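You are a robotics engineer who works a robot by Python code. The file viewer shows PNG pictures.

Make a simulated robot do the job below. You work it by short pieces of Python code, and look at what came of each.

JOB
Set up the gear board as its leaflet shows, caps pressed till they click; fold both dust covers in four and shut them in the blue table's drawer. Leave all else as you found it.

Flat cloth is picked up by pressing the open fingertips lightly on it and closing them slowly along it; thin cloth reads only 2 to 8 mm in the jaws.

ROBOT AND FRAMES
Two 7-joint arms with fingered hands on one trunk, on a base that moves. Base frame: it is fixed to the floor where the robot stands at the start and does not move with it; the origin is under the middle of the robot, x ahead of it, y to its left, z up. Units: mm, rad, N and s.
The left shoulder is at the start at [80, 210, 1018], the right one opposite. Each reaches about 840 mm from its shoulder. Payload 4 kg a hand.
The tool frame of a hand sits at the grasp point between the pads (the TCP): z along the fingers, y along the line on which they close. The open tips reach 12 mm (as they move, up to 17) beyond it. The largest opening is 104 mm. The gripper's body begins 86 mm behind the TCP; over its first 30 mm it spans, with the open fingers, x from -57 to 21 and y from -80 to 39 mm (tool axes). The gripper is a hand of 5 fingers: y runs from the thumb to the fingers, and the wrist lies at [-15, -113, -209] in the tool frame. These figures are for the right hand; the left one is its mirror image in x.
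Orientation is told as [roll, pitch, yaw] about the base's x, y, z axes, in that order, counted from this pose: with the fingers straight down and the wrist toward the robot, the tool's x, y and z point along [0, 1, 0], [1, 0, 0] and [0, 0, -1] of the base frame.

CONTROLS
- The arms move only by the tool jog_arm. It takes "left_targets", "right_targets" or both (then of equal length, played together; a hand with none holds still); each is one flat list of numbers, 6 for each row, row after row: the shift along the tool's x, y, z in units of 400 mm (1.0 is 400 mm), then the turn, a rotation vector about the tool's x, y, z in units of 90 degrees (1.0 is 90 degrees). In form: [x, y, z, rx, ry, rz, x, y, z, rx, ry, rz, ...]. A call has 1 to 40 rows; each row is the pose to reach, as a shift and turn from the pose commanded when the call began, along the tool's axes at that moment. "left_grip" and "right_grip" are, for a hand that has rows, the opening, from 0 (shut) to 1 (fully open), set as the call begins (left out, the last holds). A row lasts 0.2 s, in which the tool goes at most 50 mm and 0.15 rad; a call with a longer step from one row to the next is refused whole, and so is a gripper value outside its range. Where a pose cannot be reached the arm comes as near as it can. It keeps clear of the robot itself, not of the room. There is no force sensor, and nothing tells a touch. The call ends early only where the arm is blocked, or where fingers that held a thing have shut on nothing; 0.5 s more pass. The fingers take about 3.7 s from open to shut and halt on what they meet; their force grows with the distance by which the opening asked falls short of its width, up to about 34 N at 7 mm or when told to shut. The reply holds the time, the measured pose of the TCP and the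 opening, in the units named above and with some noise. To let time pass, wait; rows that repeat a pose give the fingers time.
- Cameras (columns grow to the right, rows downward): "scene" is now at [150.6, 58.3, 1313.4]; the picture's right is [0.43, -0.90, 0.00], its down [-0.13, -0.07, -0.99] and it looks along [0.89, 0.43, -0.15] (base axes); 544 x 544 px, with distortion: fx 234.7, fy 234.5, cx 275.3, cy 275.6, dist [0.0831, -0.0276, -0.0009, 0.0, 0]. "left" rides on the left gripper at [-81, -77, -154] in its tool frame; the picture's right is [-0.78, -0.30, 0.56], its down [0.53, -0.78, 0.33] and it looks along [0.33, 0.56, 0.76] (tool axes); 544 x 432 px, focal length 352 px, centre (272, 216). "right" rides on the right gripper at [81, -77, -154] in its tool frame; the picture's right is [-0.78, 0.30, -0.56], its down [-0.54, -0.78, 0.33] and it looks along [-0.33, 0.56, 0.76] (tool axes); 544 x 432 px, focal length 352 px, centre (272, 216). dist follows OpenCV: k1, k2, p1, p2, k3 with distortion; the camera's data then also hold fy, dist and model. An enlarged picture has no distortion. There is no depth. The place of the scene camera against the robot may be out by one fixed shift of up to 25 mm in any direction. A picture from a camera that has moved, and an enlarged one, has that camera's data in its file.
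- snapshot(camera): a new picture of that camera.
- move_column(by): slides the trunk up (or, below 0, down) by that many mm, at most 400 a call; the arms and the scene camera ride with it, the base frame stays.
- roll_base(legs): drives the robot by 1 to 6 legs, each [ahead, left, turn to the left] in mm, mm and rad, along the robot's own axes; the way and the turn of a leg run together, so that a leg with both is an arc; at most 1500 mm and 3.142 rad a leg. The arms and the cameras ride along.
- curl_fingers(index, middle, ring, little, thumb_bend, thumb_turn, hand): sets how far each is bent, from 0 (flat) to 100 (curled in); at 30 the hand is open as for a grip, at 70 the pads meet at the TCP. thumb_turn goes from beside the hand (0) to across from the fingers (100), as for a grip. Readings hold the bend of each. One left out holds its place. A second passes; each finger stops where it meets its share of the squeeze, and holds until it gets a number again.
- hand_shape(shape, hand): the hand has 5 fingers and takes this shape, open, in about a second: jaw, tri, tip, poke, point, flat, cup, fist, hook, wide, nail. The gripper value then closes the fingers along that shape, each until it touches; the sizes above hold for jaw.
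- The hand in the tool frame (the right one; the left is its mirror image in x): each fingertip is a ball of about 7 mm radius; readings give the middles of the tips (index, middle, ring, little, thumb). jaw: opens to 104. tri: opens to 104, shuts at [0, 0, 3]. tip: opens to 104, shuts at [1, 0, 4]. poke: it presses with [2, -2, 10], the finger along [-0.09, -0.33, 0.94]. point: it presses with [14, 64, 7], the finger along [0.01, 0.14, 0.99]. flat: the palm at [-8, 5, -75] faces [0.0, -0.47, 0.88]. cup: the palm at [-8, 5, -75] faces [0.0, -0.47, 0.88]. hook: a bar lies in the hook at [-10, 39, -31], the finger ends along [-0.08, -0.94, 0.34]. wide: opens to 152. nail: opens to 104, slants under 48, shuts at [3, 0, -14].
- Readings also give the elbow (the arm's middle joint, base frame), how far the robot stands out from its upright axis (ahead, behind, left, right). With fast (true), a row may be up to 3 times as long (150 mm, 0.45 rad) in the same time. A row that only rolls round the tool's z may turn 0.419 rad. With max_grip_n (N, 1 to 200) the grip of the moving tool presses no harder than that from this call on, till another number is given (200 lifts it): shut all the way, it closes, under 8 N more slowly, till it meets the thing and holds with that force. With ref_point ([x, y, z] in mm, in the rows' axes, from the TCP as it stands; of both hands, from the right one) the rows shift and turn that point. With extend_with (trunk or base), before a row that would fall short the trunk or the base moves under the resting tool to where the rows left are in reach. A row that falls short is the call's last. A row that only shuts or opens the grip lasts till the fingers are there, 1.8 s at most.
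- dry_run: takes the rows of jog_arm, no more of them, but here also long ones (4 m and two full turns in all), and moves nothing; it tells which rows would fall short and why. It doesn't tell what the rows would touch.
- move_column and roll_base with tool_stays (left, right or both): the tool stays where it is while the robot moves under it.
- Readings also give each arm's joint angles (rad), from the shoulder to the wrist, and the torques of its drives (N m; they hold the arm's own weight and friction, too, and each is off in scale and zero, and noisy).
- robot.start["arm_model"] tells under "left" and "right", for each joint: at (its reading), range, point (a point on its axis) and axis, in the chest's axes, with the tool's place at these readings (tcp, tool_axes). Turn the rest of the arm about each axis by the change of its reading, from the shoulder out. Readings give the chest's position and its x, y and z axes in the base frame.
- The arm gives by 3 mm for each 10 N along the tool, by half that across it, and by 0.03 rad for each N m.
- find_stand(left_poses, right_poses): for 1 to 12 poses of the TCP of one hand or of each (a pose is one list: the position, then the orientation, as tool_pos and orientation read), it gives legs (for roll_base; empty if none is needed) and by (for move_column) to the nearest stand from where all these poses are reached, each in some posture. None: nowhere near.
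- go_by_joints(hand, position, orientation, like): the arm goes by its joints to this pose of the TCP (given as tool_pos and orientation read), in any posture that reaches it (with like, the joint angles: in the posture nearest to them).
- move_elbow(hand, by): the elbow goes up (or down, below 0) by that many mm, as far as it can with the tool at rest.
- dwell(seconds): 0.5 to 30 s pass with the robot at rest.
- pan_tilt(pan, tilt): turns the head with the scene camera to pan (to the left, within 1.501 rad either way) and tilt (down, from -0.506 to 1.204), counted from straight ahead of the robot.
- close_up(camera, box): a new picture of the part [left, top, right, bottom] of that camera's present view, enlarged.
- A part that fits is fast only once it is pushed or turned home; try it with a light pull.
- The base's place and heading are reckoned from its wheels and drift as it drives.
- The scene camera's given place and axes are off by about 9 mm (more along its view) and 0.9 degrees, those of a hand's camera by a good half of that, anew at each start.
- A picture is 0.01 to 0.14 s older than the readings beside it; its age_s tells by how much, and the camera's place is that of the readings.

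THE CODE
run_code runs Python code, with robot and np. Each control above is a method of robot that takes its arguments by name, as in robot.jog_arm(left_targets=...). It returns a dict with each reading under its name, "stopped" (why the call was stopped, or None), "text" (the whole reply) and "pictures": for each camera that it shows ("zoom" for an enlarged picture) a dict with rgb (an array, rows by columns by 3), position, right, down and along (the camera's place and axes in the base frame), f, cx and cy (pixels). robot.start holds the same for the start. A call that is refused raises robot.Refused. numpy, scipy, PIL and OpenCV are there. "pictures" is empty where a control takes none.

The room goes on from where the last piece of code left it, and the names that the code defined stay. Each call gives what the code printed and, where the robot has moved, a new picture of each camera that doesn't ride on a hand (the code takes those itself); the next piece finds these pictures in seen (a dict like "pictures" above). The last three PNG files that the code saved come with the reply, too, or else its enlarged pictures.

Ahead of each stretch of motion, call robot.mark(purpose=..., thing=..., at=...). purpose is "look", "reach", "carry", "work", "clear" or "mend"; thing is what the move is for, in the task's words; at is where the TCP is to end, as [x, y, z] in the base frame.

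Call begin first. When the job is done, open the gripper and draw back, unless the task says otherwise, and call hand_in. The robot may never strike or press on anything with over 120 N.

Request:
begin()

```text
The code runs in /workdir/runs/start0.
clock: 0.0
left_tool_pos: [449.6, 339.8, 1037.3]
left_orientation: [0.002, 0.002, -0.003]
left_width: 103.6
left_shape: jaw
left_bend: [30.0, 30.0, 30.0, 30.0, 30.0, 97.0]
left_fingertips: [[-7.0, 57.3, 2.6], [11.4, 58.4, 4.2], [28.5, 60.0, -0.3], [43.6, 56.9, -19.0], [0.2, -59.5, 2.5]]
left_joint angles: [1.042, 1.555, -0.56, 1.679, 1.265, -2.012, 0.393]
left_joint torques: [-0.17, 13.1, 4.16, -0.16, -0.26, 1.25, -0.07]
left_elbow: [222.0, 474.0, 997.0]
right_tool_pos: [514.9, -76.7, 1060.1]
right_orientation: [0.0, 0.002, 0.0]
right_width: 103.6
right_shape: jaw
right_bend: [30.0, 30.0, 30.0, 30.0, 30.0, 97.0]
right_fingertips: [[5.8, 57.9, 2.6], [-9.9, 59.2, 2.8], [-28.3, 59.0, 0.0], [-42.4, 57.5, -19.2], [-0.1, -59.2, 2.2]]
right_joint angles: [-0.787, 1.609, 0.538, 1.449, -1.047, -2.014, -0.332]
right_joint torques: [0.1, 11.62, -3.65, 0.67, 0.25, 0.83, 0.09]
right_elbow: [285.0, 10.0, 1012.0]
trunk travel left (down, up): [-393.0, 447.0]
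robot x, y, heading: [2.1, -0.5, -0.001]
stands out: [590.0, 270.0, 550.0, 300.0]
chest position: [2.6, 1.6, 1018.0]
chest axes: [[1.0, 0.0, -0.0026], [0.0, 1.0, -0.0015], [0.0026, 0.0015, 1.0]]
head pan, tilt: [0.449, 0.147]
at 0 s; pictures: scene
```

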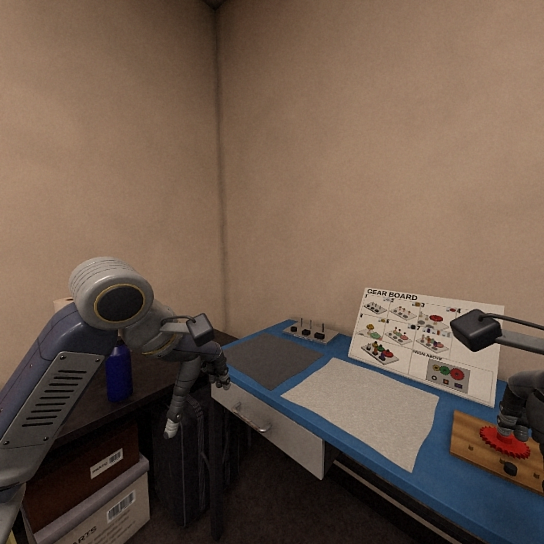

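```python
import json
print(robot.start.keys())
print({k:(v if k not in('pictures','text') else None) for k,v in robot.start.items()})
p=robot.start['pictures']['scene']; print({k:v for k,v in p.items() if k!='rgb'})
r=robot.close_up(camera='scene',box=[340,270,510,440])
r=robot.close_up(camera='scene',box=[200,290,370,460])
r=robot.close_up(camera='scene',box=[420,380,544,504])
```

```text
dict_keys(['stopped', 'text', 'clock', 'left_tool_pos', 'left_orientation', 'left_width', 'left_shape', 'left_bend', 'left_fingertips', 'left_joint angles', 'left_joint torques', 'left_elbow', 'right_tool_pos', 'right_orientation', 'right_width', 'right_shape', 'right_bend', 'right_fingertips', 'right_joint angles', 'right_joint torques', 'right_elbow', 'trunk travel left (down, up)', 'robot x, y, heading', 'stands out', 'chest position', 'chest axes', 'head pan, tilt', 'pictures', 'arm_model'])
{'stopped': None, 'text': None, 'clock': 0.0, 'left_tool_pos': [449.6, 339.8, 1037.3], 'left_orientation': [0.002, 0.002, -0.003], 'left_width': 103.6, 'left_shape': 'jaw', 'left_bend': [30.0, 30.0, 30.0, 30.0, 30.0, 97.0], 'left_fingertips': [[-7.0, 57.3, 2.6], [11.4, 58.4, 4.2], [28.5, 60.0, -0.3], [43.6, 56.9, -19.0], [0.2, -59.5, 2.5]], 'left_joint angles': [1.042, 1.555, -0.56, 1.679, 1.265, -2.012, 0.393], 'left_joint torques': [-0.17, 13.1, 4.16, -0.16, -0.26, 1.25, -0.07], 'left_elbow': [222.0, 474.0, 997.0], 'right_tool_pos': [514.9, -76.7, 1060.1], 'right_orientation': [0.0, 0.002, 0.0], 'right_width': 103.6, 'right_shape': 'jaw', 'right_bend': [30.0, 30.0, 30.0, 30.0, 30.0, 97.0], 'right_fingertips': [[5.8, 57.9, 2.6], [-9.9, 59.2, 2.8], [-28.3, 59.0, 0.0], [-42.4, 57.5, -19.2], [-0.1, -59.2, 2.2]], 'right_joint angles': [-0.787, 1.609, 0.538, 1.449, -1.047, -2.014, -0.332], 'right_joint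 torques': [0.1, 11.62, -3.65, 0.67, 0.25, 0.83, 0.09], 'right_elbow': [285.0, 10.0, 1012.0], 'trunk travel left (down, up)': [-393.0, 447.0], 'robot x, y, heading': [2.1, -0.5, -0.001], 'stands out': [590.0, 270.0, 550.0, 300.0], 'chest position': [2.6, 1.6, 1018.0], 'chest axes': [[1.0, 0.0, -0.0026], [0.0, 1.0, -0.0015], [0.0026, 0.0015, 1.0]], 'head pan, tilt': [0.449, 0.147], 'pictures': None, 'arm_model': {'left': {'at': [1.04249, 1.55579, -0.56008, 1.67918, 1.26571, -2.01271, 0.392], 'range': [[-1.8675, 1.8675], [-1.15192, 2.16421], [-2.56563, 2.56563], [0.03491, 2.56563], [-2.86234, 2.86234], [-2.00713, 2.00713], [-3.00197, 3.00197]], 'point': [[77.2, 208.3, 70.6], [77.4, 208.4, 0.6], [122.8, 286.1, -0.5], [219.3, 472.7, -20.1], [247.3, 422.4, 59.4], [330.1, 351.0, 231.6], [372.4, 351.2, 175.9]], 'axis': [[-0.0026, -0.0015, 1.0], [0.8636, -0.5041, 0.0014], [-0.5041, -0.8636, 0.0124], [0.729, -0.4331, -0.53], [-0.4058, 0.3501, -0.8443], [-0.3068, -0.9223, -0.235], [-0.6047, -0.0018, 0.7965]], 'slides': [False, False, False, False, False, False, False], 'tcp': [444.2, 336.6, 22.8], 'tool_axes': [[0.0027, 1.0, 0.0043], [1.0, -0.0027, 0.0035], [0.0036, 0.0043, -1.0]]}, 'right': {'at': [-0.78697, 1.6085, 0.53739, 1.44915, -1.04737, -2.01463, -0.33231], 'range': [[-1.8675, 1.8675], [-1.15192, 2.16421], [-2.56563, 2.56563], [0.03491, 2.56563], [-2.86234, 2.86234], [-2.00713, 2.00713], [-3.00197, 3.00197]], 'point': [[77.2, -211.7, 70.0], [77.4, -211.6, 0.0], [140.9, -147.9, 3.6], [282.3, 8.4, -5.0], [309.5, -35.1, 78.5], [395.2, -95.6, 253.4], [437.6, -95.4, 197.7]], 'axis': [[0.0026, 0.0015, -1.0], [0.7082, -0.706, 0.0007], [0.7054, 0.7076, 0.0406], [0.6233, -0.5921, -0.5108], [0.4205, -0.2969, 0.8573], [-0.2594, -0.9448, -0.2], [0.6046, 0.0026, -0.7965]], 'slides': [False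, False, False, False, False, False, False], 'tcp': [509.4, -80.0, 44.7], 'tool_axes': [[-0.0005, 1.0, 0.0029], [1.0, 0.0005, 0.0035], [0.0035, 0.0029, -1.0]]}}}
{'position': array([ 150.6,   58.3, 1313.4]), 'right': array([ 4.330e-01, -9.014e-01,  3.000e-04]), 'down': array([-0.1348, -0.0651, -0.9887]), 'along': array([ 0.8913,  0.4281, -0.1497]), 'f': 234.7, 'cx': 275.3, 'cy': 275.6, 'fy': 234.5, 'dist': array([ 0.0831, -0.0276, -0.0009,  0.    ,  0.    ]), 'model': 'radial', 'age_s': 0.115}
at 0 s; pictures: 002_zoom.png, 003_zoom.png, 004_zoom.png
```

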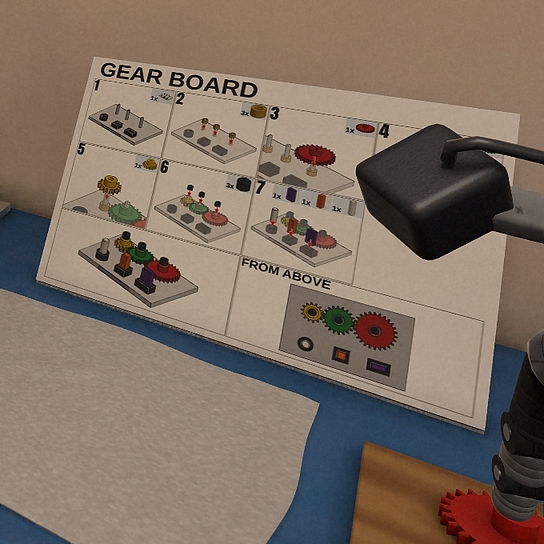

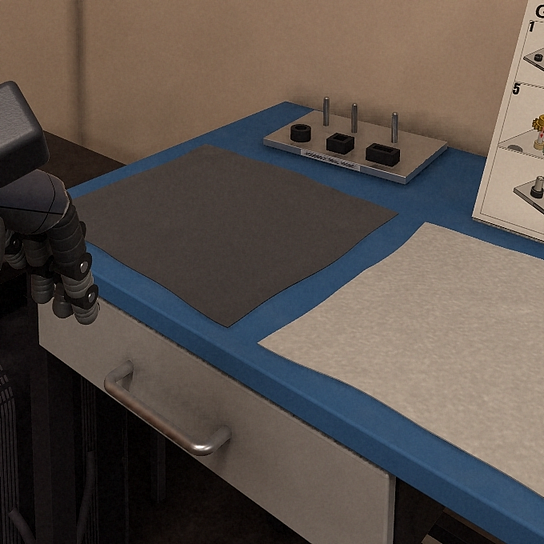

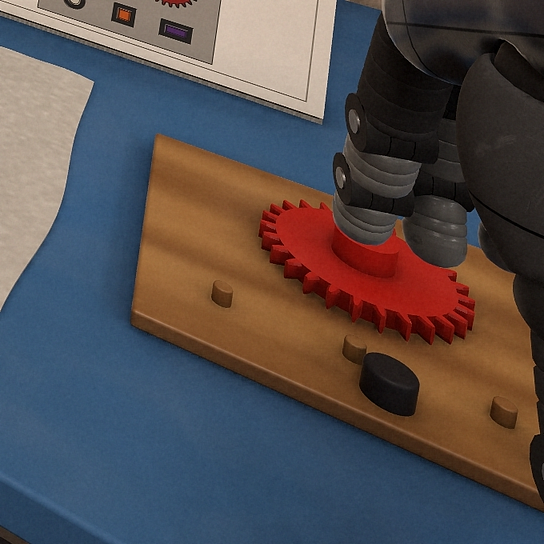

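```python
r=robot.close_up(camera='scene',box=[355,285,445,375])
r=robot.close_up(camera='scene',box=[400,320,490,410])
robot.mark(purpose='look',thing='the table and its parts',at=[514.9,-76.7,1060.1])
r=robot.pan_tilt(pan=-0.25,tilt=0.55)
print(r['text'])
```

```text
clock: 1.5
left_tool_pos: [449.8, 339.8, 1037.3]
left_orientation: [0.0, 0.002, -0.003]
left_width: 103.6
left_shape: jaw
left_bend: [30.0, 30.0, 30.0, 30.0, 30.0, 97.0]
left_fingertips: [[-7.0, 57.3, 2.6], [11.4, 58.4, 4.2], [28.5, 60.0, -0.3], [43.6, 56.9, -19.0], [0.2, -59.5, 2.5]]
left_joint angles: [1.042, 1.557, -0.56, 1.677, 1.265, -2.012, 0.391]
left_joint torques: [-0.35, 13.13, 4.26, -0.43, -0.24, 1.25, -0.04]
left_elbow: [222.0, 474.0, 997.0]
right_tool_pos: [514.9, -76.7, 1060.0]
right_orientation: [-0.002, 0.004, 0.0]
right_width: 103.6
right_shape: jaw
right_bend: [30.0, 30.0, 30.0, 30.0, 30.0, 97.0]
right_fingertips: [[5.8, 57.9, 2.6], [-9.9, 59.2, 2.8], [-28.3, 59.0, 0.0], [-42.4, 57.5, -19.2], [-0.1, -59.2, 2.2]]
right_joint angles: [-0.787, 1.609, 0.538, 1.449, -1.047, -2.016, -0.332]
right_joint torques: [-0.09, 11.69, -3.71, 0.46, 0.23, 0.78, 0.08]
right_elbow: [285.0, 10.0, 1012.0]
trunk travel left (down, up): [-393.0, 447.0]
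robot x, y, heading: [2.1, -0.5, -0.001]
stands out: [590.0, 270.0, 550.0, 300.0]
chest position: [2.6, 1.5, 1018.0]
chest axes: [[1.0, 0.0, -0.0026], [0.0, 1.0, -0.0015], [0.0026, 0.0015, 1.0]]
head pan, tilt: [-0.251, 0.55]
at 1 s; pictures: scene, 005_zoom.png, 006_zoom.png
```

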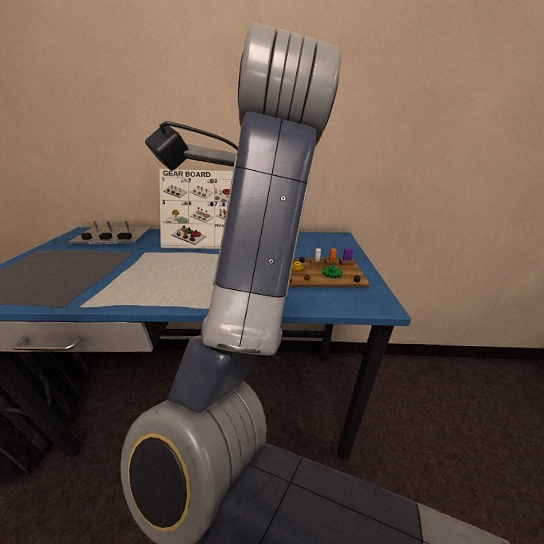

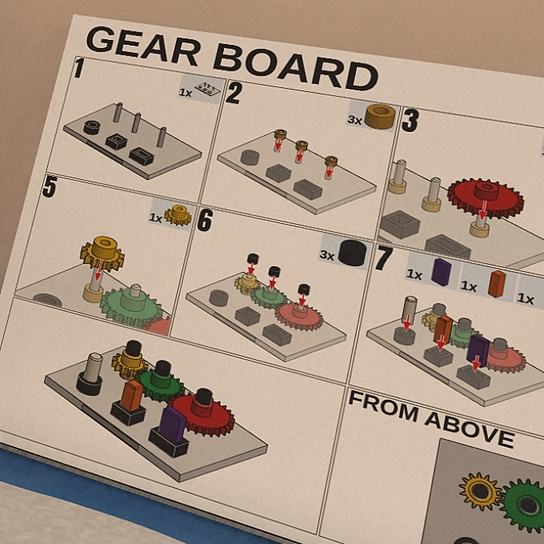

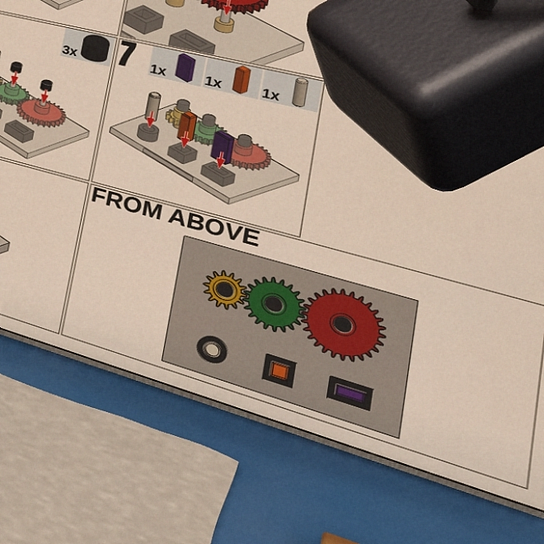

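```python
import cv2, numpy as np
from PIL import Image
from scipy.spatial.transform import Rotation as Rot
np.set_printoptions(precision=3,suppress=True,linewidth=160)
R0=np.array([[0,1,0],[1,0,0],[0,0,-1.]]).T
def rpy2R(o): return Rot.from_euler('xyz',o).as_matrix()@R0
def R2rpy(R): return Rot.from_matrix(R@R0.T).as_euler('xyz')
def ray(p,u,v):
    if p.get('dist') is not None and np.any(p['dist']):
        K=np.array([[p['f'],0,p['cx']],[0,p.get('fy',p['f']),p['cy']],[0,0,1.]])
        x,y=cv2.undistortPointsIter(np.array([[[u,v]]],float),K,np.array(p['dist'],float),None,None,(3,100,1e-9))[0,0]
    else:
        x=(u-p['cx'])/p['f']; y=(v-p['cy'])/p.get('fy',p['f'])
    d=np.array(p['along'])+x*np.array(p['right'])+y*np.array(p['down'])
    return np.array(p['position'],float),d/np.linalg.norm(d)
def onz(p,u,v,z):
    o,d=ray(p,u,v); return o+d*(z-o[2])/d[2]
def proj(p,P):
    P=np.atleast_2d(P)-np.array(p['position'])
    c=np.stack([P@np.array(p['right']),P@np.array(p['down']),P@np.array(p['along'])],1)
    x=c[:,0]/c[:,2];y=c[:,1]/c[:,2]
    if p.get('dist') is not None:
        k1,k2,p1,p2,k3=p['dist'];r2=x*x+y*y;s=1+k1*r2+k2*r2**2+k3*r2**3
        x,y=x*s+2*p1*x*y+p2*(r2+2*x*x),y*s+p1*(r2+2*y*y)+2*p2*x*y
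    return np.stack([x*p['f']+p['cx'],y*p.get('fy',p['f'])+p['cy']],1)
def tri(obs):
    A=np.zeros((3,3));b=np.zeros(3);rs=[]
    for p,u,v in obs:
        o,d=ray(p,u,v);M=np.eye(3)-np.outer(d,d);A+=M;b+=M@o;rs.append((o,M))
    X=np.linalg.solve(A,b)
    return X,[round(float(np.linalg.norm(M@(X-o))),2) for o,M in rs]
def cam(p): return {k:v for k,v in p.items() if k!='rgb'}
def save(name,a): Image.fromarray(np.asarray(a).astype(np.uint8)).save(name)
def snap(c): 
    r=robot.snapshot(camera=c); return r['pictures'][c]
def zoom(c,box):
    r=robot.close_up(camera=c,box=[int(b) for b in box]); return r['pictures']['zoom']
S0=robot.start['pictures']['scene']; S1=seen['scene']
print(cam(S1))
L0=snap('left');Rr0=snap('right')
print(cam(L0),cam(Rr0))
save('l.png',L0['rgb']);save('r.png',Rr0['rgb'])
Z1=zoom('scene',[285,225,385,325]);save('z.png',Z1['rgb']);print(cam(Z1))
```

```text
{'position': array([ 151.4,  -28.3, 1262.1]), 'right': array([-0.248, -0.969,  0.002]), 'down': array([-0.509,  0.128, -0.851]), 'along': array([ 0.825, -0.212, -0.525]), 'f': 234.7, 'cx': 275.3, 'cy': 275.6, 'fy': 234.5, 'dist': array([ 0.083, -0.028, -0.001,  0.   ,  0.   ]), 'model': 'radial', 'age_s': 0.104}
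{'position': array([ 373.1,  258.8, 1192.3]), 'right': array([-0.3  , -0.775, -0.557]), 'down': array([-0.776,  0.538, -0.329]), 'along': array([ 0.554,  0.333, -0.763]), 'f': 351.9, 'cx': 272.0, 'cy': 216.0, 'age_s': 0.103} {'position': array([ 437.9,    5.4, 1213.4]), 'right': array([ 0.298, -0.776,  0.556]), 'down': array([-0.778, -0.535, -0.33 ]), 'along': array([ 0.553, -0.334, -0.763]), 'f': 351.9, 'cx': 272.0, 'cy': 216.0, 'age_s': 0.099}
{'position': array([ 151.4,  -28.3, 1262.1]), 'right': array([-0.248, -0.969,  0.002]), 'down': array([-0.509,  0.128, -0.851]), 'along': array([ 0.825, -0.212, -0.525]), 'f': 1281.3, 'cx': -49.1, 'cy': 274.9, 'age_s': 0.104}
at 1 s; pictures: l.png, r.png, z.png
```

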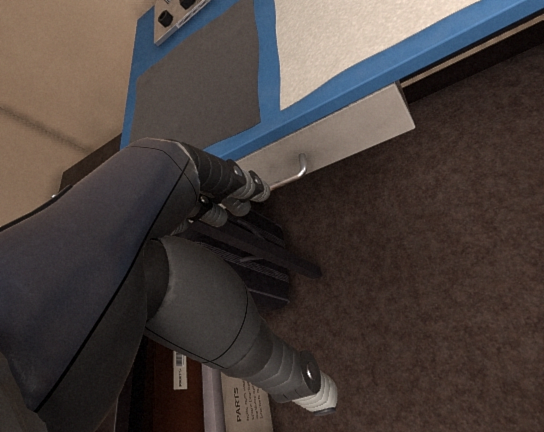

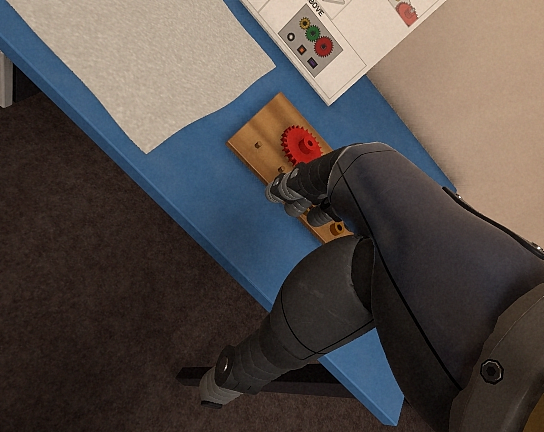

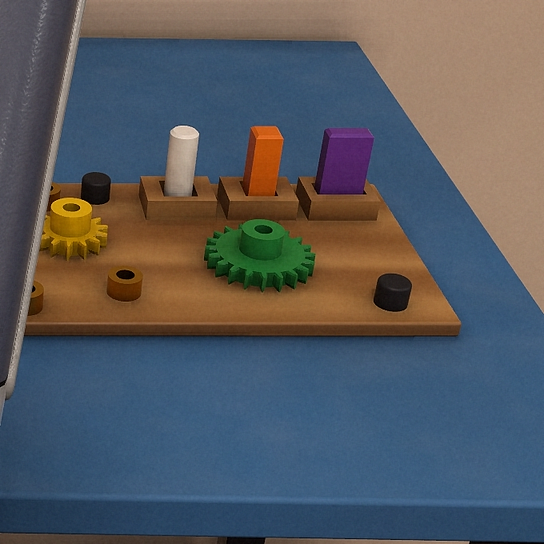

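```python
print(tri([(S0,280.5,394.5),(L0,280,110),(S1,82,305)]))
print(tri([(S0,413,471),(Rr0,146,154)]))
print(tri([(S0,439,397),(Rr0,276,67)]))
print(tri([(S0,270.5,391.5),(L0,260,122)]))
def crop(p,box,s=4,name='c.png',grid=True):
    a=p['rgb'];l,t,r,b=box
    im=cv2.resize(a[t:b,l:r],None,fx=s,fy=s,interpolation=cv2.INTER_CUBIC).copy()
    if grid:
        st=10 if s>=4 else (20 if s>=2 else 50)
        for x in range((l//st+1)*st,r,st):
            X=int((x-l+.5)*s);cv2.line(im,(X,0),(X,6),(0,255,255),1)
            if x%(2*st)==0: cv2.putText(im,str(x),(X-12,18),0,.38,(0,255,255),1)
        for y in range((t//st+1)*st,b,st):
            Y=int((y-t+.5)*s);cv2.line(im,(0,Y),(6,Y),(0,255,255),1)
            if y%(2*st)==0: cv2.putText(im,str(y),(8,Y+4),0,.38,(0,255,255),1)
    save(name,im);return im
for z in (780,800):
    print(z,[onz(S1,*q,z) for q in [(410,320),(351,233),(0,315),(370,286)]],onz(Rr0,401,424,z),onz(S0,289,319,z),onz(S0,222,347,z))
Z2=zoom('scene',[60,190,160,290]);save('z.png',Z2['rgb'])
Z3=zoom('scene',[150,160,250,260]);save('z3.png',Z3['rgb'])
Z4=zoom('right',[215,60,395,240]);save('z4.png',Z4['rgb'])
```

```text
(array([756.889, 332.474, 857.19 ]), [9.16, 3.15, 6.43])
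(array([661.094,   8.21 , 856.846]), [13.44, 13.44])
(array([848.028, -59.673, 919.731]), [12.56, 12.56])
(array([790.34 , 378.702, 828.743]), [7.25, 7.25])
780 [array([ 570.285, -545.733,  780.   ]), array([1238.562, -735.518,  780.   ]), array([891.655, 611.786, 780.   ]), array([ 755.655, -537.415,  780.   ])] [ 554.462 -531.727  780.   ] [1582.247  642.135  780.   ] [1048.075  786.202  780.   ]
800 [array([ 552.908, -524.267,  800.   ]), array([1193.461, -706.179,  800.   ]), array([860.946, 585.232, 800.   ]), array([ 730.588, -516.294,  800.   ])] [ 549.083 -506.94   800.   ] [1528.567  620.244  800.   ] [1014.424  758.909  800.   ]
at 1 s; pictures: z.png, z3.png, z4.png
```

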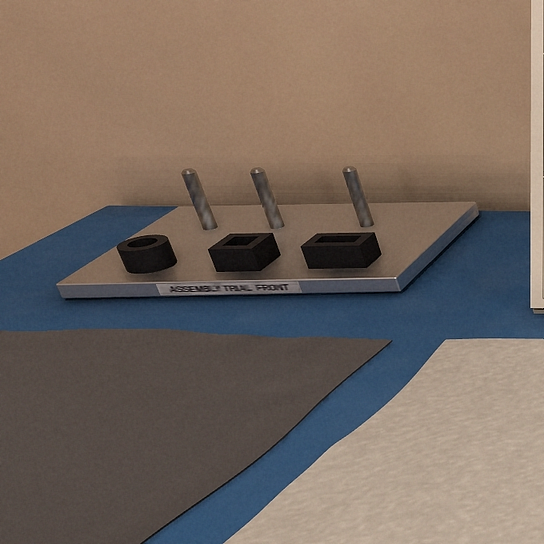

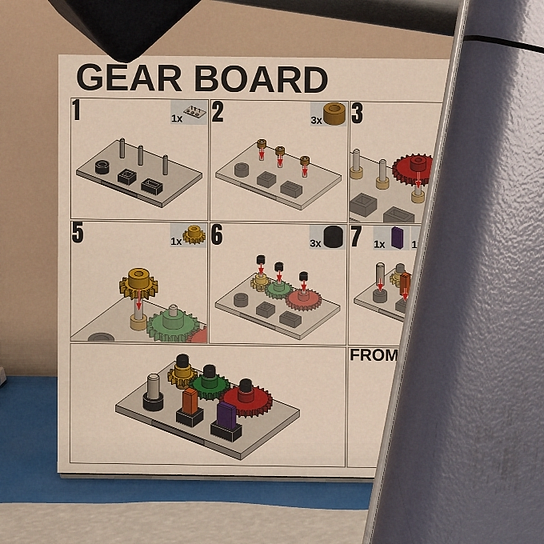

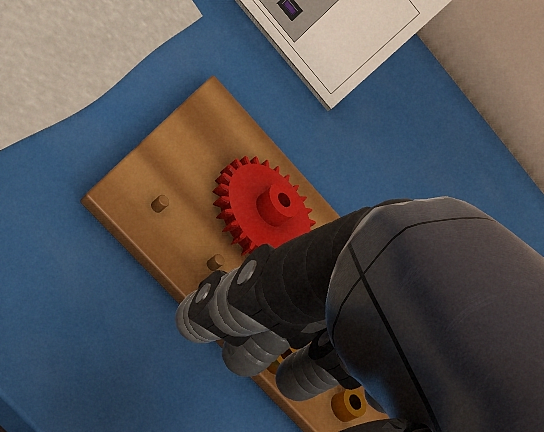

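```python
from scipy.optimize import least_squares
def Rc(p): 
    M=np.array([p['right'],p['down'],p['along']],float).T
    U,_,V=np.linalg.svd(M);return U@V
def corr(p,c,shift=None):
    q=dict(p);R=Rc(p);q['position']=np.array(p['position'])+R@c[:3]+(0 if shift is None else shift)
    R=R@Rot.from_rotvec(c[3:6]).as_matrix();q['right'],q['down'],q['along']=R.T;return q
st=robot.start
def tipw(st,h,i): return np.array(st[h+'_tool_pos'])+rpy2R(st[h+'_orientation'])@np.array(st[h+'_fingertips'][i])
V={'S0':S0,'S1':S1,'L':L0,'R':Rr0}
F=[{'S0':(280.5,394.5),'L':(280,110),'S1':(82,305)},{'S0':(413,471),'R':(146,154)},{'S0':(439,397),'R':(276,67)},{'S0':(270.5,391.5),'L':(260,122)},
{'S1':(410,320),'R':(401,424)},{'S0':(450,450.5),'R':(227,141)},{'S0':(491.5,404.5),'R':(329,106)},{'S0':(282.5,333),'S1':(70.5,242),'L':(154,43)},{'S0':(324,345),'S1':(132,252.5)},{'S0':(333,359),'S1':(142,252.5)}]
F=F[:8]
K=[('S0',tipw(st,'left',4),(170,432)),('S0',tipw(st,'left',0),(225,384)),('S0',tipw(st,'right',0),(505,431)),('L',tipw(st,'left',4),(320,400)),('L',tipw(st,'left',0),(258,190)),('R',tipw(st,'right',0),(277,191)),('R',tipw(st,'right',4),(215,390))]
for v,P,uv in K: print(v,proj(V[v],P),uv)
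X0=np.array([tri([(V[k],*uv) for k,uv in f.items()])[0] for f in F])
def cams(x): return {'S0':corr(S0,x[:6],x[18:21]),'S1':corr(S1,x[:6],x[18:21]),'L':corr(L0,x[6:12]),'R':corr(Rr0,x[12:18])}
def res(x):
    C=cams(x);X=x[22:].reshape(-1,3);r=[]
    for f,P in zip(F,X):
        for k,uv in f.items(): r+=list((proj(C[k],P)[0]-uv)/1.)
    for v,P,uv in K: r+=list((proj(C[v],P)[0]-uv)/(2 if v[0]=='S' else 5))
    r+=list(x[:21]/np.array([6]*3+[.01]*3+([3]*3+[.006]*3)*2+[12]*3))
    r+=list((X[:5,2]-x[21])/2)
    return np.array(r)
s=least_squares(res,np.r_[np.zeros(21),840,X0.ravel()],x_scale='jac');x=s.x
print(x[:22],s.cost);print(x[22:].reshape(-1,3))
C=cams(x);zt=x[21]
for n,q in dict(FR=(410,320),BR=(351,233),F=(0,315),BL=(80,228),trayFR=(370,286),shaft=(112,231)).items(): print(n,onz(C['S1'],*q,zt))
print(onz(C['S0'],289,319,zt),onz(C['S0'],222,347,zt))
```

```text
S0 [[178.085 420.538]] (170, 432)
S0 [[228.686 380.5  ]] (225, 384)
S0 [[481.469 416.266]] (505, 431)
L [[315.769 401.201]] (320, 400)
L [[256.692 196.402]] (258, 190)
R [[292.404 195.694]] (277, 191)
R [[233.009 399.743]] (215, 390)
[ -2.282   0.86    5.74    0.005   0.001  -0.015  -1.227   0.825   0.575   0.      0.003   0.001   6.144   2.467  -1.879   0.001   0.007   0.008  20.512
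  14.366  -9.166 856.646] 17.86177152095386
[[ 760.92   335.084  856.841]
 [ 673.743   12.876  857.307]
 [ 964.538  -72.939  856.924]
 [ 765.717  369.109  856.518]
 [ 532.867 -449.929  855.642]
 [ 751.508  -58.575  869.093]
 [ 869.102 -152.615  929.845]
 [1160.17   507.393  874.94 ]]
FR [ 526.792 -444.177  856.646]
BR [1087.639 -601.958  856.646]
F [767.085 498.551 856.646]
BL [1372.091  562.101  856.646]
trayFR [ 680.293 -436.404  856.646]
shaft [1312.613  425.856  856.646]
[1396.279  569.541  856.646] [931.673 683.135 856.646]
at 1 s; pictures: none, as the robot has not moved
```

```python
robot.mark(purpose='look',thing='floor in front of the blue table',at=[514.9,-76.7,1060.1])
r=robot.pan_tilt(pan=0.6,tilt=1.0)
S2=snap('scene');print(cam(S2))
```

```text
{'position': array([ 107.6,   52.8, 1213.8]), 'right': array([ 0.564, -0.826, -0.   ]), 'down': array([-0.695, -0.475, -0.54 ]), 'along': array([ 0.446,  0.305, -0.842]), 'f': 234.7, 'cx': 275.3, 'cy': 275.6, 'fy': 234.5, 'dist': array([ 0.083, -0.028, -0.001,  0.   ,  0.   ]), 'model': 'radial', 'age_s': 0.103}
at 3 s; pictures: scene
```

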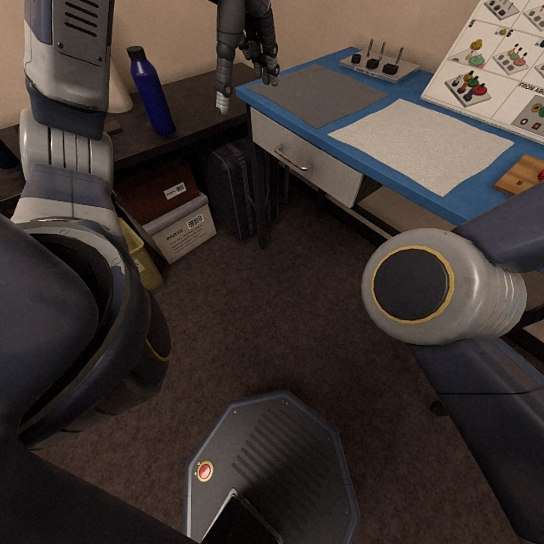

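```python
cs=x[:6].copy();sh=x[18:21].copy()
C2=corr(S2,cs,sh)
for z in (150,250):
    print(z,np.array([onz(C2,*q,z) for q in [(286,390),(327,421),(351,470),(360,520),(236,401),(195,440),(185,490),(233,489),(280,540)]])[:,:2].round().tolist())
for n,q in dict(FL=(236,90),BL=(352,47),F=(463,222),boardFL=(339,63),boardFR=(396,82)).items(): print(n,onz(C2,*q,857))
print('leg',onz(C2,263,248,0),'suitcase',onz(C2,245,240,0),'box',onz(C2,216,234,0),onz(C2,170,265,0),onz(C2,150,290,0),'legR',onz(C2,437,410,0))
for z in (700,750,800): print('dark table',z,onz(C2,250,110,z),onz(C2,115,168,z))
print('drawer',tri([(C2,351,208),(C['S0'],323,478),(C['L'],415,127)]),tri([(C2,361,175),(C['S0'],324,440),(C['L'],396,84)]))
AM=robot.start['arm_model']
def fk(h,q,allp=False):
    m=AM[h];R=np.eye(3);t=np.zeros(3);pts=[];axs=[]
    for a0,pt,ax,qi in zip(m['at'],m['point'],m['axis'],q):
        pt=np.array(pt);ax=np.array(ax)/np.linalg.norm(ax)
        pts.append(R@pt+t);axs.append(R@ax)
        Ri=Rot.from_rotvec(ax*(qi-a0)).as_matrix();t=t+R@(pt-Ri@pt);R=R@Ri
    P=R@np.array(m['tcp'])+t;Rt=R@np.array(m['tool_axes']).T
    return (P,Rt,np.array(pts),np.array(axs)) if allp else (P,Rt)
print(fk('right',np.zeros(7),True))
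save('c.png',cv2.resize(S2['rgb'][380:544,150:400],None,fx=3,fy=3))
```

```text
150 [[269.0, 105.0], [272.0, -76.0], [197.0, -205.0], [105.0, -276.0], [126.0, 244.0], [-47.0, 285.0], [-156.0, 216.0], [-67.0, 90.0], [-71.0, -98.0]]
250 [[255.0, 102.0], [259.0, -62.0], [191.0, -179.0], [108.0, -243.0], [126.0, 227.0], [-30.0, 265.0], [-129.0, 202.0], [-48.0, 88.0], [-52.0, -82.0]]
FL [830.938 715.822 857.   ]
BL [1415.819  581.964  857.   ]
F [627.566 -33.38  857.   ]
boardFL [1233.271  547.316  857.   ]
boardFR [1189.636  310.145  857.   ]
leg [901.677 697.856   0.   ] suitcase [886.977 837.298   0.   ] box [ 814.099 1030.009    0.   ] [ 460.275 1079.937    0.   ] [ 276.675 1034.878    0.   ] legR [ 607.593 -459.745   -0.   ]
dark table 700 [1040.57   839.267  700.   ] [437.503 941.16  700.   ]
dark table 750 [949.271 762.277 750.   ] [406.59  853.967 750.   ]
dark table 800 [857.971 685.287 800.   ] [375.677 766.775 800.   ]
drawer (array([698.798, 195.346, 725.985]), [2.91, 4.9, 4.09]) (array([691.945, 196.107, 833.059]), [4.77, 6.49, 2.63])
(array([  44.394, -195.364, -835.289]), array([[-0.   ,  0.8  , -0.6  ],
       [ 1.   ,  0.001,  0.001],
       [ 0.002, -0.6  , -0.8  ]]), array([[  77.2  , -211.7  ,   70.   ],
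       [  77.391, -211.611,   -0.   ],
       [  77.571, -211.47 ,  -90.016],
       [  58.17 , -211.134, -300.066],
       [  78.414, -211.045, -395.954],
       [  79.032, -210.686, -599.901],
       [  79.299, -210.533, -669.902]]), array([[ 0.003,  0.001, -1.   ],
       [-0.   , -1.   , -0.002],
       [ 0.003,  0.002, -1.   ],
       [ 0.   , -1.   , -0.002],
       [ 0.003,  0.002, -1.   ],
       [ 0.   , -1.   , -0.002],
       [ 0.003,  0.002, -1.   ]]))
at 3 s; pictures: c.png
```

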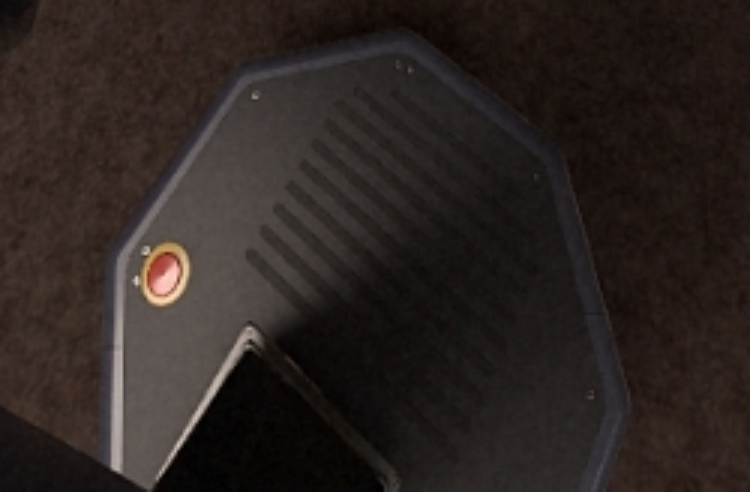

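```python
print('bottle base',tri([(C['S0'],119,400),(C2,165,134)]),'top',tri([(C['S0'],118,338),(C2,135,47)]))
a=zoom('scene',[0,0,200,200]);save('z.png',a['rgb'])
save('c.png',cv2.resize(S0['rgb'][240:440,0:200],None,fx=3,fy=3))
def Rz(a): return Rot.from_euler('z',a).as_matrix()
def down(yaw): return Rz(yaw)@R0
def state(n=1):
    rs=[robot.snapshot(camera='left') for i in range(n)]
    out={k:v for k,v in rs[-1].items() if k!='pictures'}
    for k in ('left_tool_pos','right_tool_pos','left_fingertips','right_fingertips','left_joint angles','right_joint angles','left_joint torques','right_joint torques'):
        if k in out: out[k]=np.mean([q[k] for q in rs],0)
    return out
print(robot.snapshot(camera='left').keys())
def ik(h,P,R,q0,w=0.02):
    lo,hi=np.array(AM[h]['range']).T
    def f(q):
        p,r=fk(h,q);return np.r_[(p-P)/100,Rot.from_matrix(r@R.T).as_rotvec()*2,w*(q-q0)]
    s=least_squares(f,np.clip(q0,lo+1e-3,hi-1e-3),bounds=(lo,hi));p,r,pts,_=fk(h,s.x,True)
    return s.x,np.linalg.norm(p-P),pts[3]
for P,yaw in [((620,184,900),.6),((560,184,920),.6),((600,60,900),.5),((300,-790,880),-1.2),((410,-780,920),-1.),((330,-500,880),-.8)]:
    for zc in (1200,):
        q,e,el=ik('right',np.array(P)-[0,0,zc],down(yaw),np.array([-yaw,1.0,0.3,1.0,0,-1.2,0]));print(P,q,round(e,1),el+[0,0,zc])
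```

```text
bottle base (array([649.45 , 912.966, 734.036]), [3.79, 3.79]) top (array([664.353, 923.39 , 954.977]), [4.31, 4.31])
dict_keys(['stopped', 'text', 'taken', 'pictures'])
(620, 184, 900) [-0.656  1.128  0.168  0.564 -0.129 -1.042 -0.039] 0.0 [ 283.771  -48.455 1054.388]
(560, 184, 920) [-0.748  0.957  0.155  0.954 -0.143 -1.26   0.015] 0.0 [ 247.214  -49.833 1011.841]
(600, 60, 900) [-0.55   0.821  0.198  1.133 -0.067 -1.303 -0.137] 0.0 [ 251.595 -100.095  981.756]
(300, -790, 880) [ 1.148  0.898  0.19   0.928 -0.087 -1.172 -0.11 ] 0.0 [ 172.681 -412.616  997.708]
(410, -780, 920) [ 1.014  1.101  0.188  0.692 -0.084 -1.143 -0.147] 0.0 [ 217.729 -428.889 1046.703]
(330, -500, 880) [ 0.717  0.194  0.235  1.989  0.05  -1.539 -0.148] 0.0 [ 110.373 -233.07   901.906]
at 3 s; pictures: z.png, c.png
```

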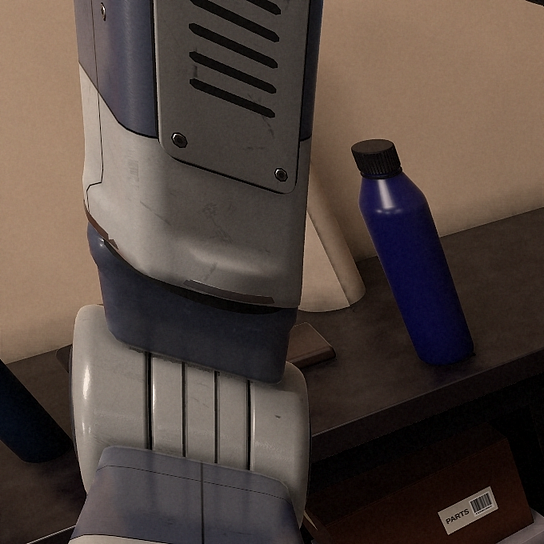

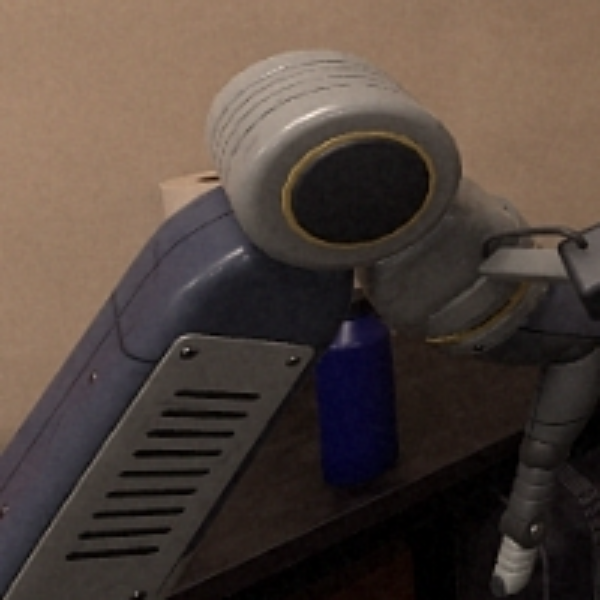

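```python
print(robot.snapshot(camera='left')['taken'])
robot.mark(purpose='reach',thing='parts tray of the gear board',at=[300,-480,1110])
r=robot.move_column(by=222)
q,e,el=ik('right',np.array([300,-480,1110-1240]),down(-.87),np.array([1.2,0.6,0.7,1.9,0,-1.7,0]));print(q,e,el+[0,0,1240])
r=robot.go_by_joints(hand='right',position=[300,-480,1110],orientation=[0,0,-.87],like=list(q))
r=robot.pan_tilt(pan=-0.1,tilt=0.65)
print(r['text'])
```

```text
[ 0.13   1.167  0.899  2.155 -0.869 -2.007 -0.863] 0.0628061350989209 [ 348.432 -231.121 1111.3  ]
clock: 10.4
left_tool_pos: [450.1, 339.5, 1259.4]
left_orientation: [0.0, 0.004, -0.003]
left_width: 103.6
left_shape: jaw
left_bend: [30.0, 30.0, 30.0, 30.0, 30.0, 97.0]
left_fingertips: [[-7.0, 57.3, 2.6], [11.4, 58.4, 4.2], [28.5, 60.0, -0.3], [43.6, 56.9, -19.0], [0.2, -59.5, 2.5]]
left_joint angles: [1.045, 1.553, -0.562, 1.679, 1.267, -2.011, 0.391]
left_joint torques: [-0.1, 13.22, 4.38, -0.09, -0.28, 1.27, -0.06]
left_elbow: [221.0, 475.0, 1219.0]
right_tool_pos: [300.6, -479.7, 1110.2]
right_orientation: [0.0, 0.002, -0.871]
right_width: 103.6
right_shape: jaw
right_bend: [30.0, 30.0, 30.0, 30.0, 30.0, 97.0]
right_fingertips: [[5.8, 57.9, 2.6], [-9.9, 59.2, 2.8], [-28.3, 59.0, 0.0], [-42.4, 57.5, -19.2], [-0.1, -59.2, 2.2]]
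right_joint angles: [0.0, 1.395, 1.087, 2.159, -1.061, -1.803, -1.04]
right_joint torques: [-0.07, 8.38, -4.43, -0.6, 0.7, 0.41, 0.07]
right_elbow: [374.0, -192.0, 1179.0]
trunk travel left (down, up): [-615.0, 225.0]
robot x, y, heading: [2.1, -0.5, -0.001]
stands out: [530.0, 270.0, 550.0, 560.0]
chest position: [3.0, 0.6, 1240.5]
chest axes: [[1.0, 0.0, -0.0024], [0.0, 1.0, -0.0005], [0.0024, 0.0005, 1.0]]
head pan, tilt: [-0.099, 0.651]
at 10 s; pictures: scene
```

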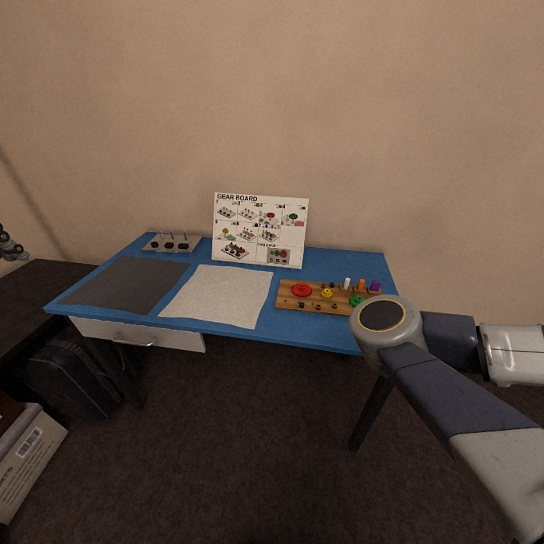

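```python
S3=snap('scene');print(cam(S3))
Z5=zoom('scene',[208,180,312,284]);Z6=zoom('scene',[270,245,390,365]);Z7=zoom('scene',[128,200,218,290])
save('a.png',Z5['rgb']);save('b.png',Z6['rgb']);save('c.png',Z7['rgb'])
C3=corr(S3,cs,sh)
for n,q in dict(FL=(43,307),BL=(150,232),BR=(383,252),F=(350,349),F2=(205,331)).items(): print(n,onz(C3,*q,857))
```

```text
{'position': array([ 149.7,  -11. , 1472.6]), 'right': array([-0.1  , -0.995,  0.001]), 'down': array([-0.604,  0.06 , -0.794]), 'along': array([ 0.79 , -0.08 , -0.607]), 'f': 234.7, 'cx': 275.3, 'cy': 275.6, 'fy': 234.5, 'dist': array([ 0.083, -0.028, -0.001,  0.   ,  0.   ]), 'model': 'radial', 'age_s': 0.12}
FL [847.792 727.912 857.   ]
BL [1403.725  561.892  857.   ]
BR [1116.169 -615.657  857.   ]
F [ 586.603 -265.073  857.   ]
F2 [690.149 175.608 857.   ]
at 10 s; pictures: a.png, b.png, c.png
```

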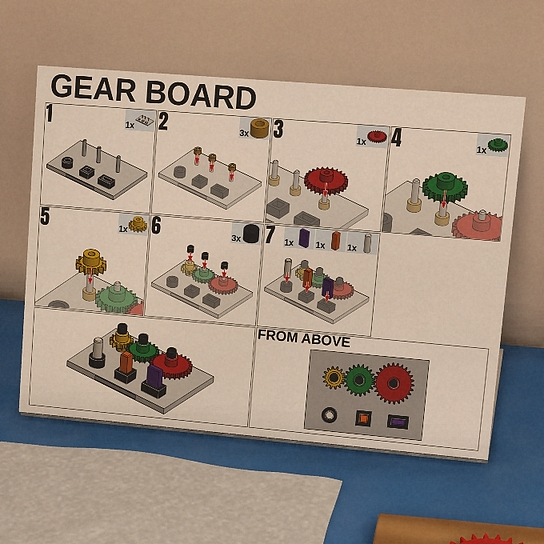

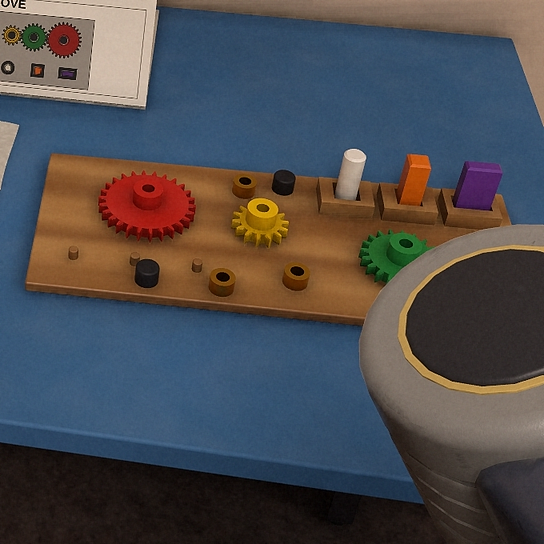

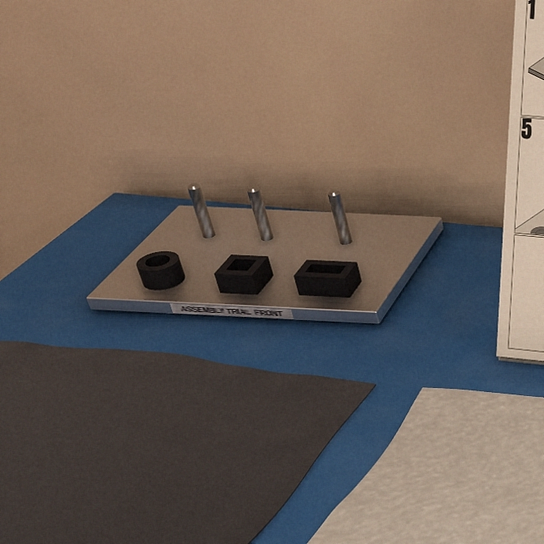

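```python
cz=lambda p:corr(p,cs,sh)
print(tri([(cz(Z7),194,187),(cz(Z2),187,170)]),tri([(cz(Z7),333,193),(cz(Z2),349,168)]))
print(tri([(cz(Z7),87,297),(cz(Z2),56,284)]),tri([(cz(Z7),378,312),(cz(Z2),398,278)]),tri([(cz(Z7),114,193),(cz(Z2),108,206)]))
print(tri([(cz(Z6),263,208),(cz(Z1),71,207)]),tri([(cz(Z6),296,270),(cz(Z1),125,274)]),tri([(cz(Z6),354,154),(cz(Z1),184,131)]),tri([(cz(Z6),482,166),(cz(Z1),349,132)]))
FR=np.array([530,-450.]);ang=np.arctan2(848-586.6,728+265);print(ang)
ev=np.array([np.cos(ang),-np.sin(ang)]);eu=np.array([np.sin(ang),np.cos(ang)])
FR=np.array([586.6,-265])-eu*190
uv=lambda P:np.array([(P[:2]-FR)@eu,(P[:2]-FR)@ev]).round()
for n,q in dict(s1=(208,236),s2=(267,238),s3=(347,242),k1=(163,281),k2=(246,283),k3=(328,286)).items(): print(n,uv(onz(cz(Z7),*q,869)))
for n,q in dict(red=(148,188,900),yel=(263,208,900),grn=(406,243,900),sp1=(222,276,881),sp2=(296,270,881),sp3=(244,181,881),c1=(147,266,885),c2=(284,176,885),w=(354,154,930),o=(418,158,930),p=(482,166,930)).items(): print(n,uv(onz(cz(Z6),*q)))
print('cap3',uv(onz(cz(Z1),393,278,885)))
print('leaflet',uv(onz(C3,211,262,857)),uv(onz(C3,302,269,857)),uv(np.array([848,728])),uv(np.array([1116,-615])))
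```

```text
(array([1324.826,  477.575,  901.688]), [1.68, 1.68]) (array([1308.701,  359.548,  900.548]), [1.04, 1.04])
(array([1237.018,  551.22 ,  849.392]), [1.73, 1.73]) (array([1196.419,  312.39 ,  849.804]), [1.58, 1.58]) (array([1457.634,  605.117,  833.699]), [1.29, 1.29])
(array([ 834.36 , -260.403,  874.073]), [1.44, 1.44]) (array([ 773.75 , -273.718,  859.799]), [0.83, 0.83]) (array([ 862.868, -343.165,  904.419]), [0.85, 0.85]) (array([ 837.871, -445.203,  905.104]), [0.4, 0.4])
0.25740302497389644
s1 [1079.  503.]
s2 [1028.  509.]
s3 [960. 515.]
k1 [1074.  428.]
k2 [1008.  437.]
k3 [941. 445.]
red [353. 216.]
yel [260. 207.]
grn [151. 185.]
sp1 [289. 143.]
sp2 [233. 160.]
sp3 [273. 263.]
c1 [347. 140.]
c2 [240. 271.]
w [191. 252.]
o [141. 256.]
p [ 91. 255.]
cap3 [ 89. 143.]
leaflet [774. 367.] [362. 388.] [1217.   -0.] [-14. 601.]
at 10 s; pictures: none, as the robot has not moved
```

```python
robot.mark(purpose='reach',thing='gear board and its parts',at=[915,-78,1110])
r=robot.roll_base(legs=[[634,451,-0.082]])
print(r['stopped'],r['robot x, y, heading'])
r=robot.pan_tilt(pan=-0.3,tilt=0.85)
print(r['text'])
```

```text
None [652.5, 422.4, -0.089]
clock: 16.1
left_tool_pos: [1131.6, 721.2, 1259.5]
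left_orientation: [0.0, 0.003, -0.091]
left_width: 103.6
left_shape: jaw
left_bend: [30.0, 30.0, 30.0, 30.0, 30.0, 97.0]
left_fingertips: [[-7.0, 57.3, 2.6], [11.4, 58.4, 4.2], [28.5, 60.0, -0.3], [43.6, 56.9, -19.0], [0.2, -59.5, 2.5]]
left_joint angles: [1.045, 1.553, -0.562, 1.677, 1.267, -2.011, 0.389]
left_joint torques: [-0.19, 13.03, 4.14, -0.32, -0.24, 1.29, -0.05]
left_elbow: [916.0, 876.0, 1219.0]
right_tool_pos: [910.3, -82.0, 1110.4]
right_orientation: [0.0, 0.002, -0.958]
right_width: 103.6
right_shape: jaw
right_bend: [30.0, 30.0, 30.0, 30.0, 30.0, 97.0]
right_fingertips: [[5.8, 57.9, 2.6], [-9.9, 59.2, 2.8], [-28.3, 59.0, 0.0], [-42.4, 57.5, -19.2], [-0.1, -59.2, 2.2]]
right_joint angles: [0.002, 1.396, 1.087, 2.157, -1.061, -1.803, -1.042]
right_joint torques: [-0.04, 8.31, -4.42, -0.58, 0.71, 0.42, 0.1]
right_elbow: [1009.0, 198.0, 1179.0]
trunk travel left (down, up): [-616.0, 224.0]
robot x, y, heading: [652.6, 422.5, -0.089]
stands out: [530.0, 270.0, 550.0, 560.0]
chest position: [656.3, 423.0, 1240.5]
chest axes: [[0.9961, -0.0881, -0.0024], [0.0881, 0.9961, -0.0005], [0.0024, 0.0003, 1.0]]
head pan, tilt: [-0.3, 0.85]
at 16 s; pictures: scene
```

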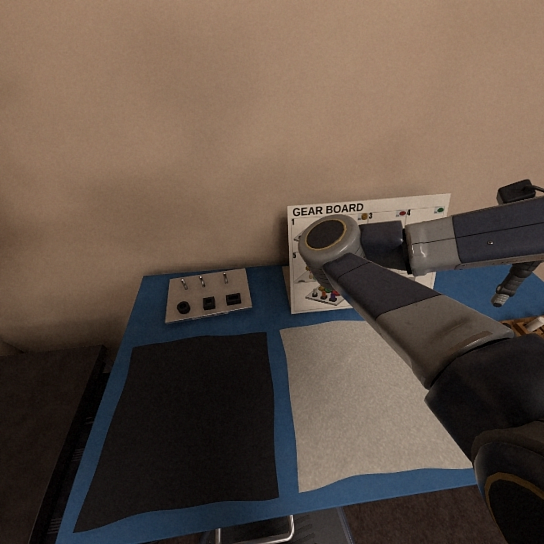

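```python
S4=snap('scene');print(cam(S4))
Z8=zoom('scene',[160,245,260,345]);save('a.png',Z8['rgb'])
R1=snap('right');save('b.png',R1['rgb']);print(cam(R1))
L1=snap('left');save('c.png',L1['rgb'])
```

```text
{'position': array([ 782.1,  381.4, 1450.6]), 'right': array([-0.378, -0.926,  0.001]), 'down': array([-0.697,  0.284, -0.658]), 'along': array([ 0.609, -0.25 , -0.753]), 'f': 234.7, 'cx': 275.3, 'cy': 275.6, 'fy': 234.5, 'dist': array([ 0.083, -0.028, -0.001,  0.   ,  0.   ]), 'model': 'radial', 'age_s': 0.116}
{'position': array([ 932.5,   28.1, 1263.8]), 'right': array([-0.464, -0.69 ,  0.556]), 'down': array([-0.885,  0.329, -0.33 ]), 'along': array([ 0.045, -0.645, -0.763]), 'f': 351.9, 'cx': 272.0, 'cy': 216.0, 'age_s': 0.111}
at 16 s; pictures: a.png, b.png, c.png
```

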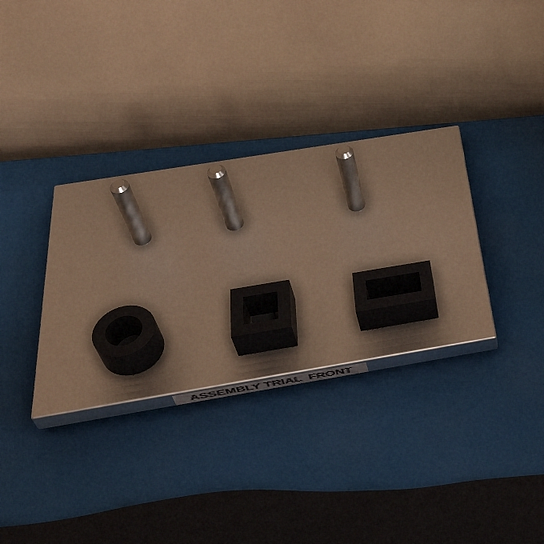

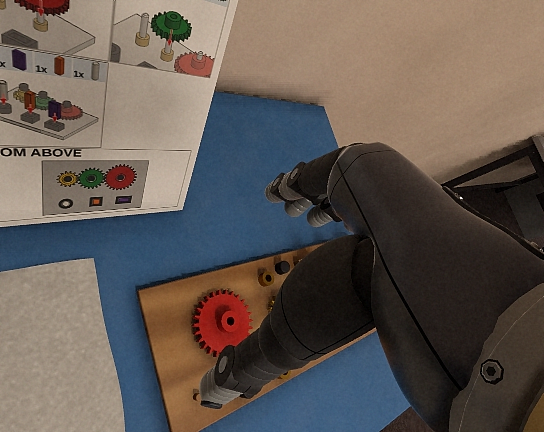

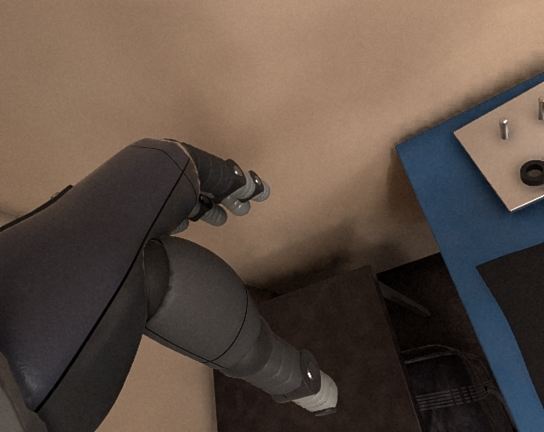

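```python
last=r
def toolpose(st,h='right'): return np.array(st[h+'_tool_pos'],float),rpy2R(st[h+'_orientation'])
def ring(p,P,rad,n=None,N=60):
    if n is None: n=np.array([0,0,1.])
    n=n/np.linalg.norm(n);a=np.cross(n,[1,0,0.01]);a/=np.linalg.norm(a);b=np.cross(n,a);t=np.linspace(0,2*np.pi,N)
    return proj(p,P+rad*(np.outer(np.cos(t),a)+np.outer(np.sin(t),b)))
def draw(im,pts,col=(0,255,0)): cv2.polylines(im,[np.round(pts*16).astype(np.int32)],False,col,1,cv2.LINE_AA,4)
def tipsov(p,st,h='right'):
    im=p['rgb'].copy()
    for i in range(5):
        P=tipw(st,h,i);draw(im,ring(p,P,7,P-p['position']))
    return im
a=zoom('right',[245,140,355,250]);b=zoom('right',[170,320,280,430])
save('a.png',tipsov(a,last));save('b.png',tipsov(b,last));print(cam(a),a['rgb'].shape)
P,R=toolpose(last);print(R.T@(R1['position']-P),R.T@Rc(R1))
```

```text
{'position': array([ 932.5,   28.1, 1263.8]), 'right': array([-0.464, -0.69 ,  0.556]), 'down': array([-0.885,  0.329, -0.33 ]), 'along': array([ 0.045, -0.645, -0.763]), 'f': 1382.2, 'cx': 162.0, 'cy': 298.5, 'age_s': 0.111} (432, 544, 3)
[  81.485  -77.605 -153.245] [[-0.776 -0.534 -0.335]
 [ 0.296 -0.778  0.555]
 [-0.557  0.332  0.762]]
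at 16 s; pictures: a.png, b.png
```

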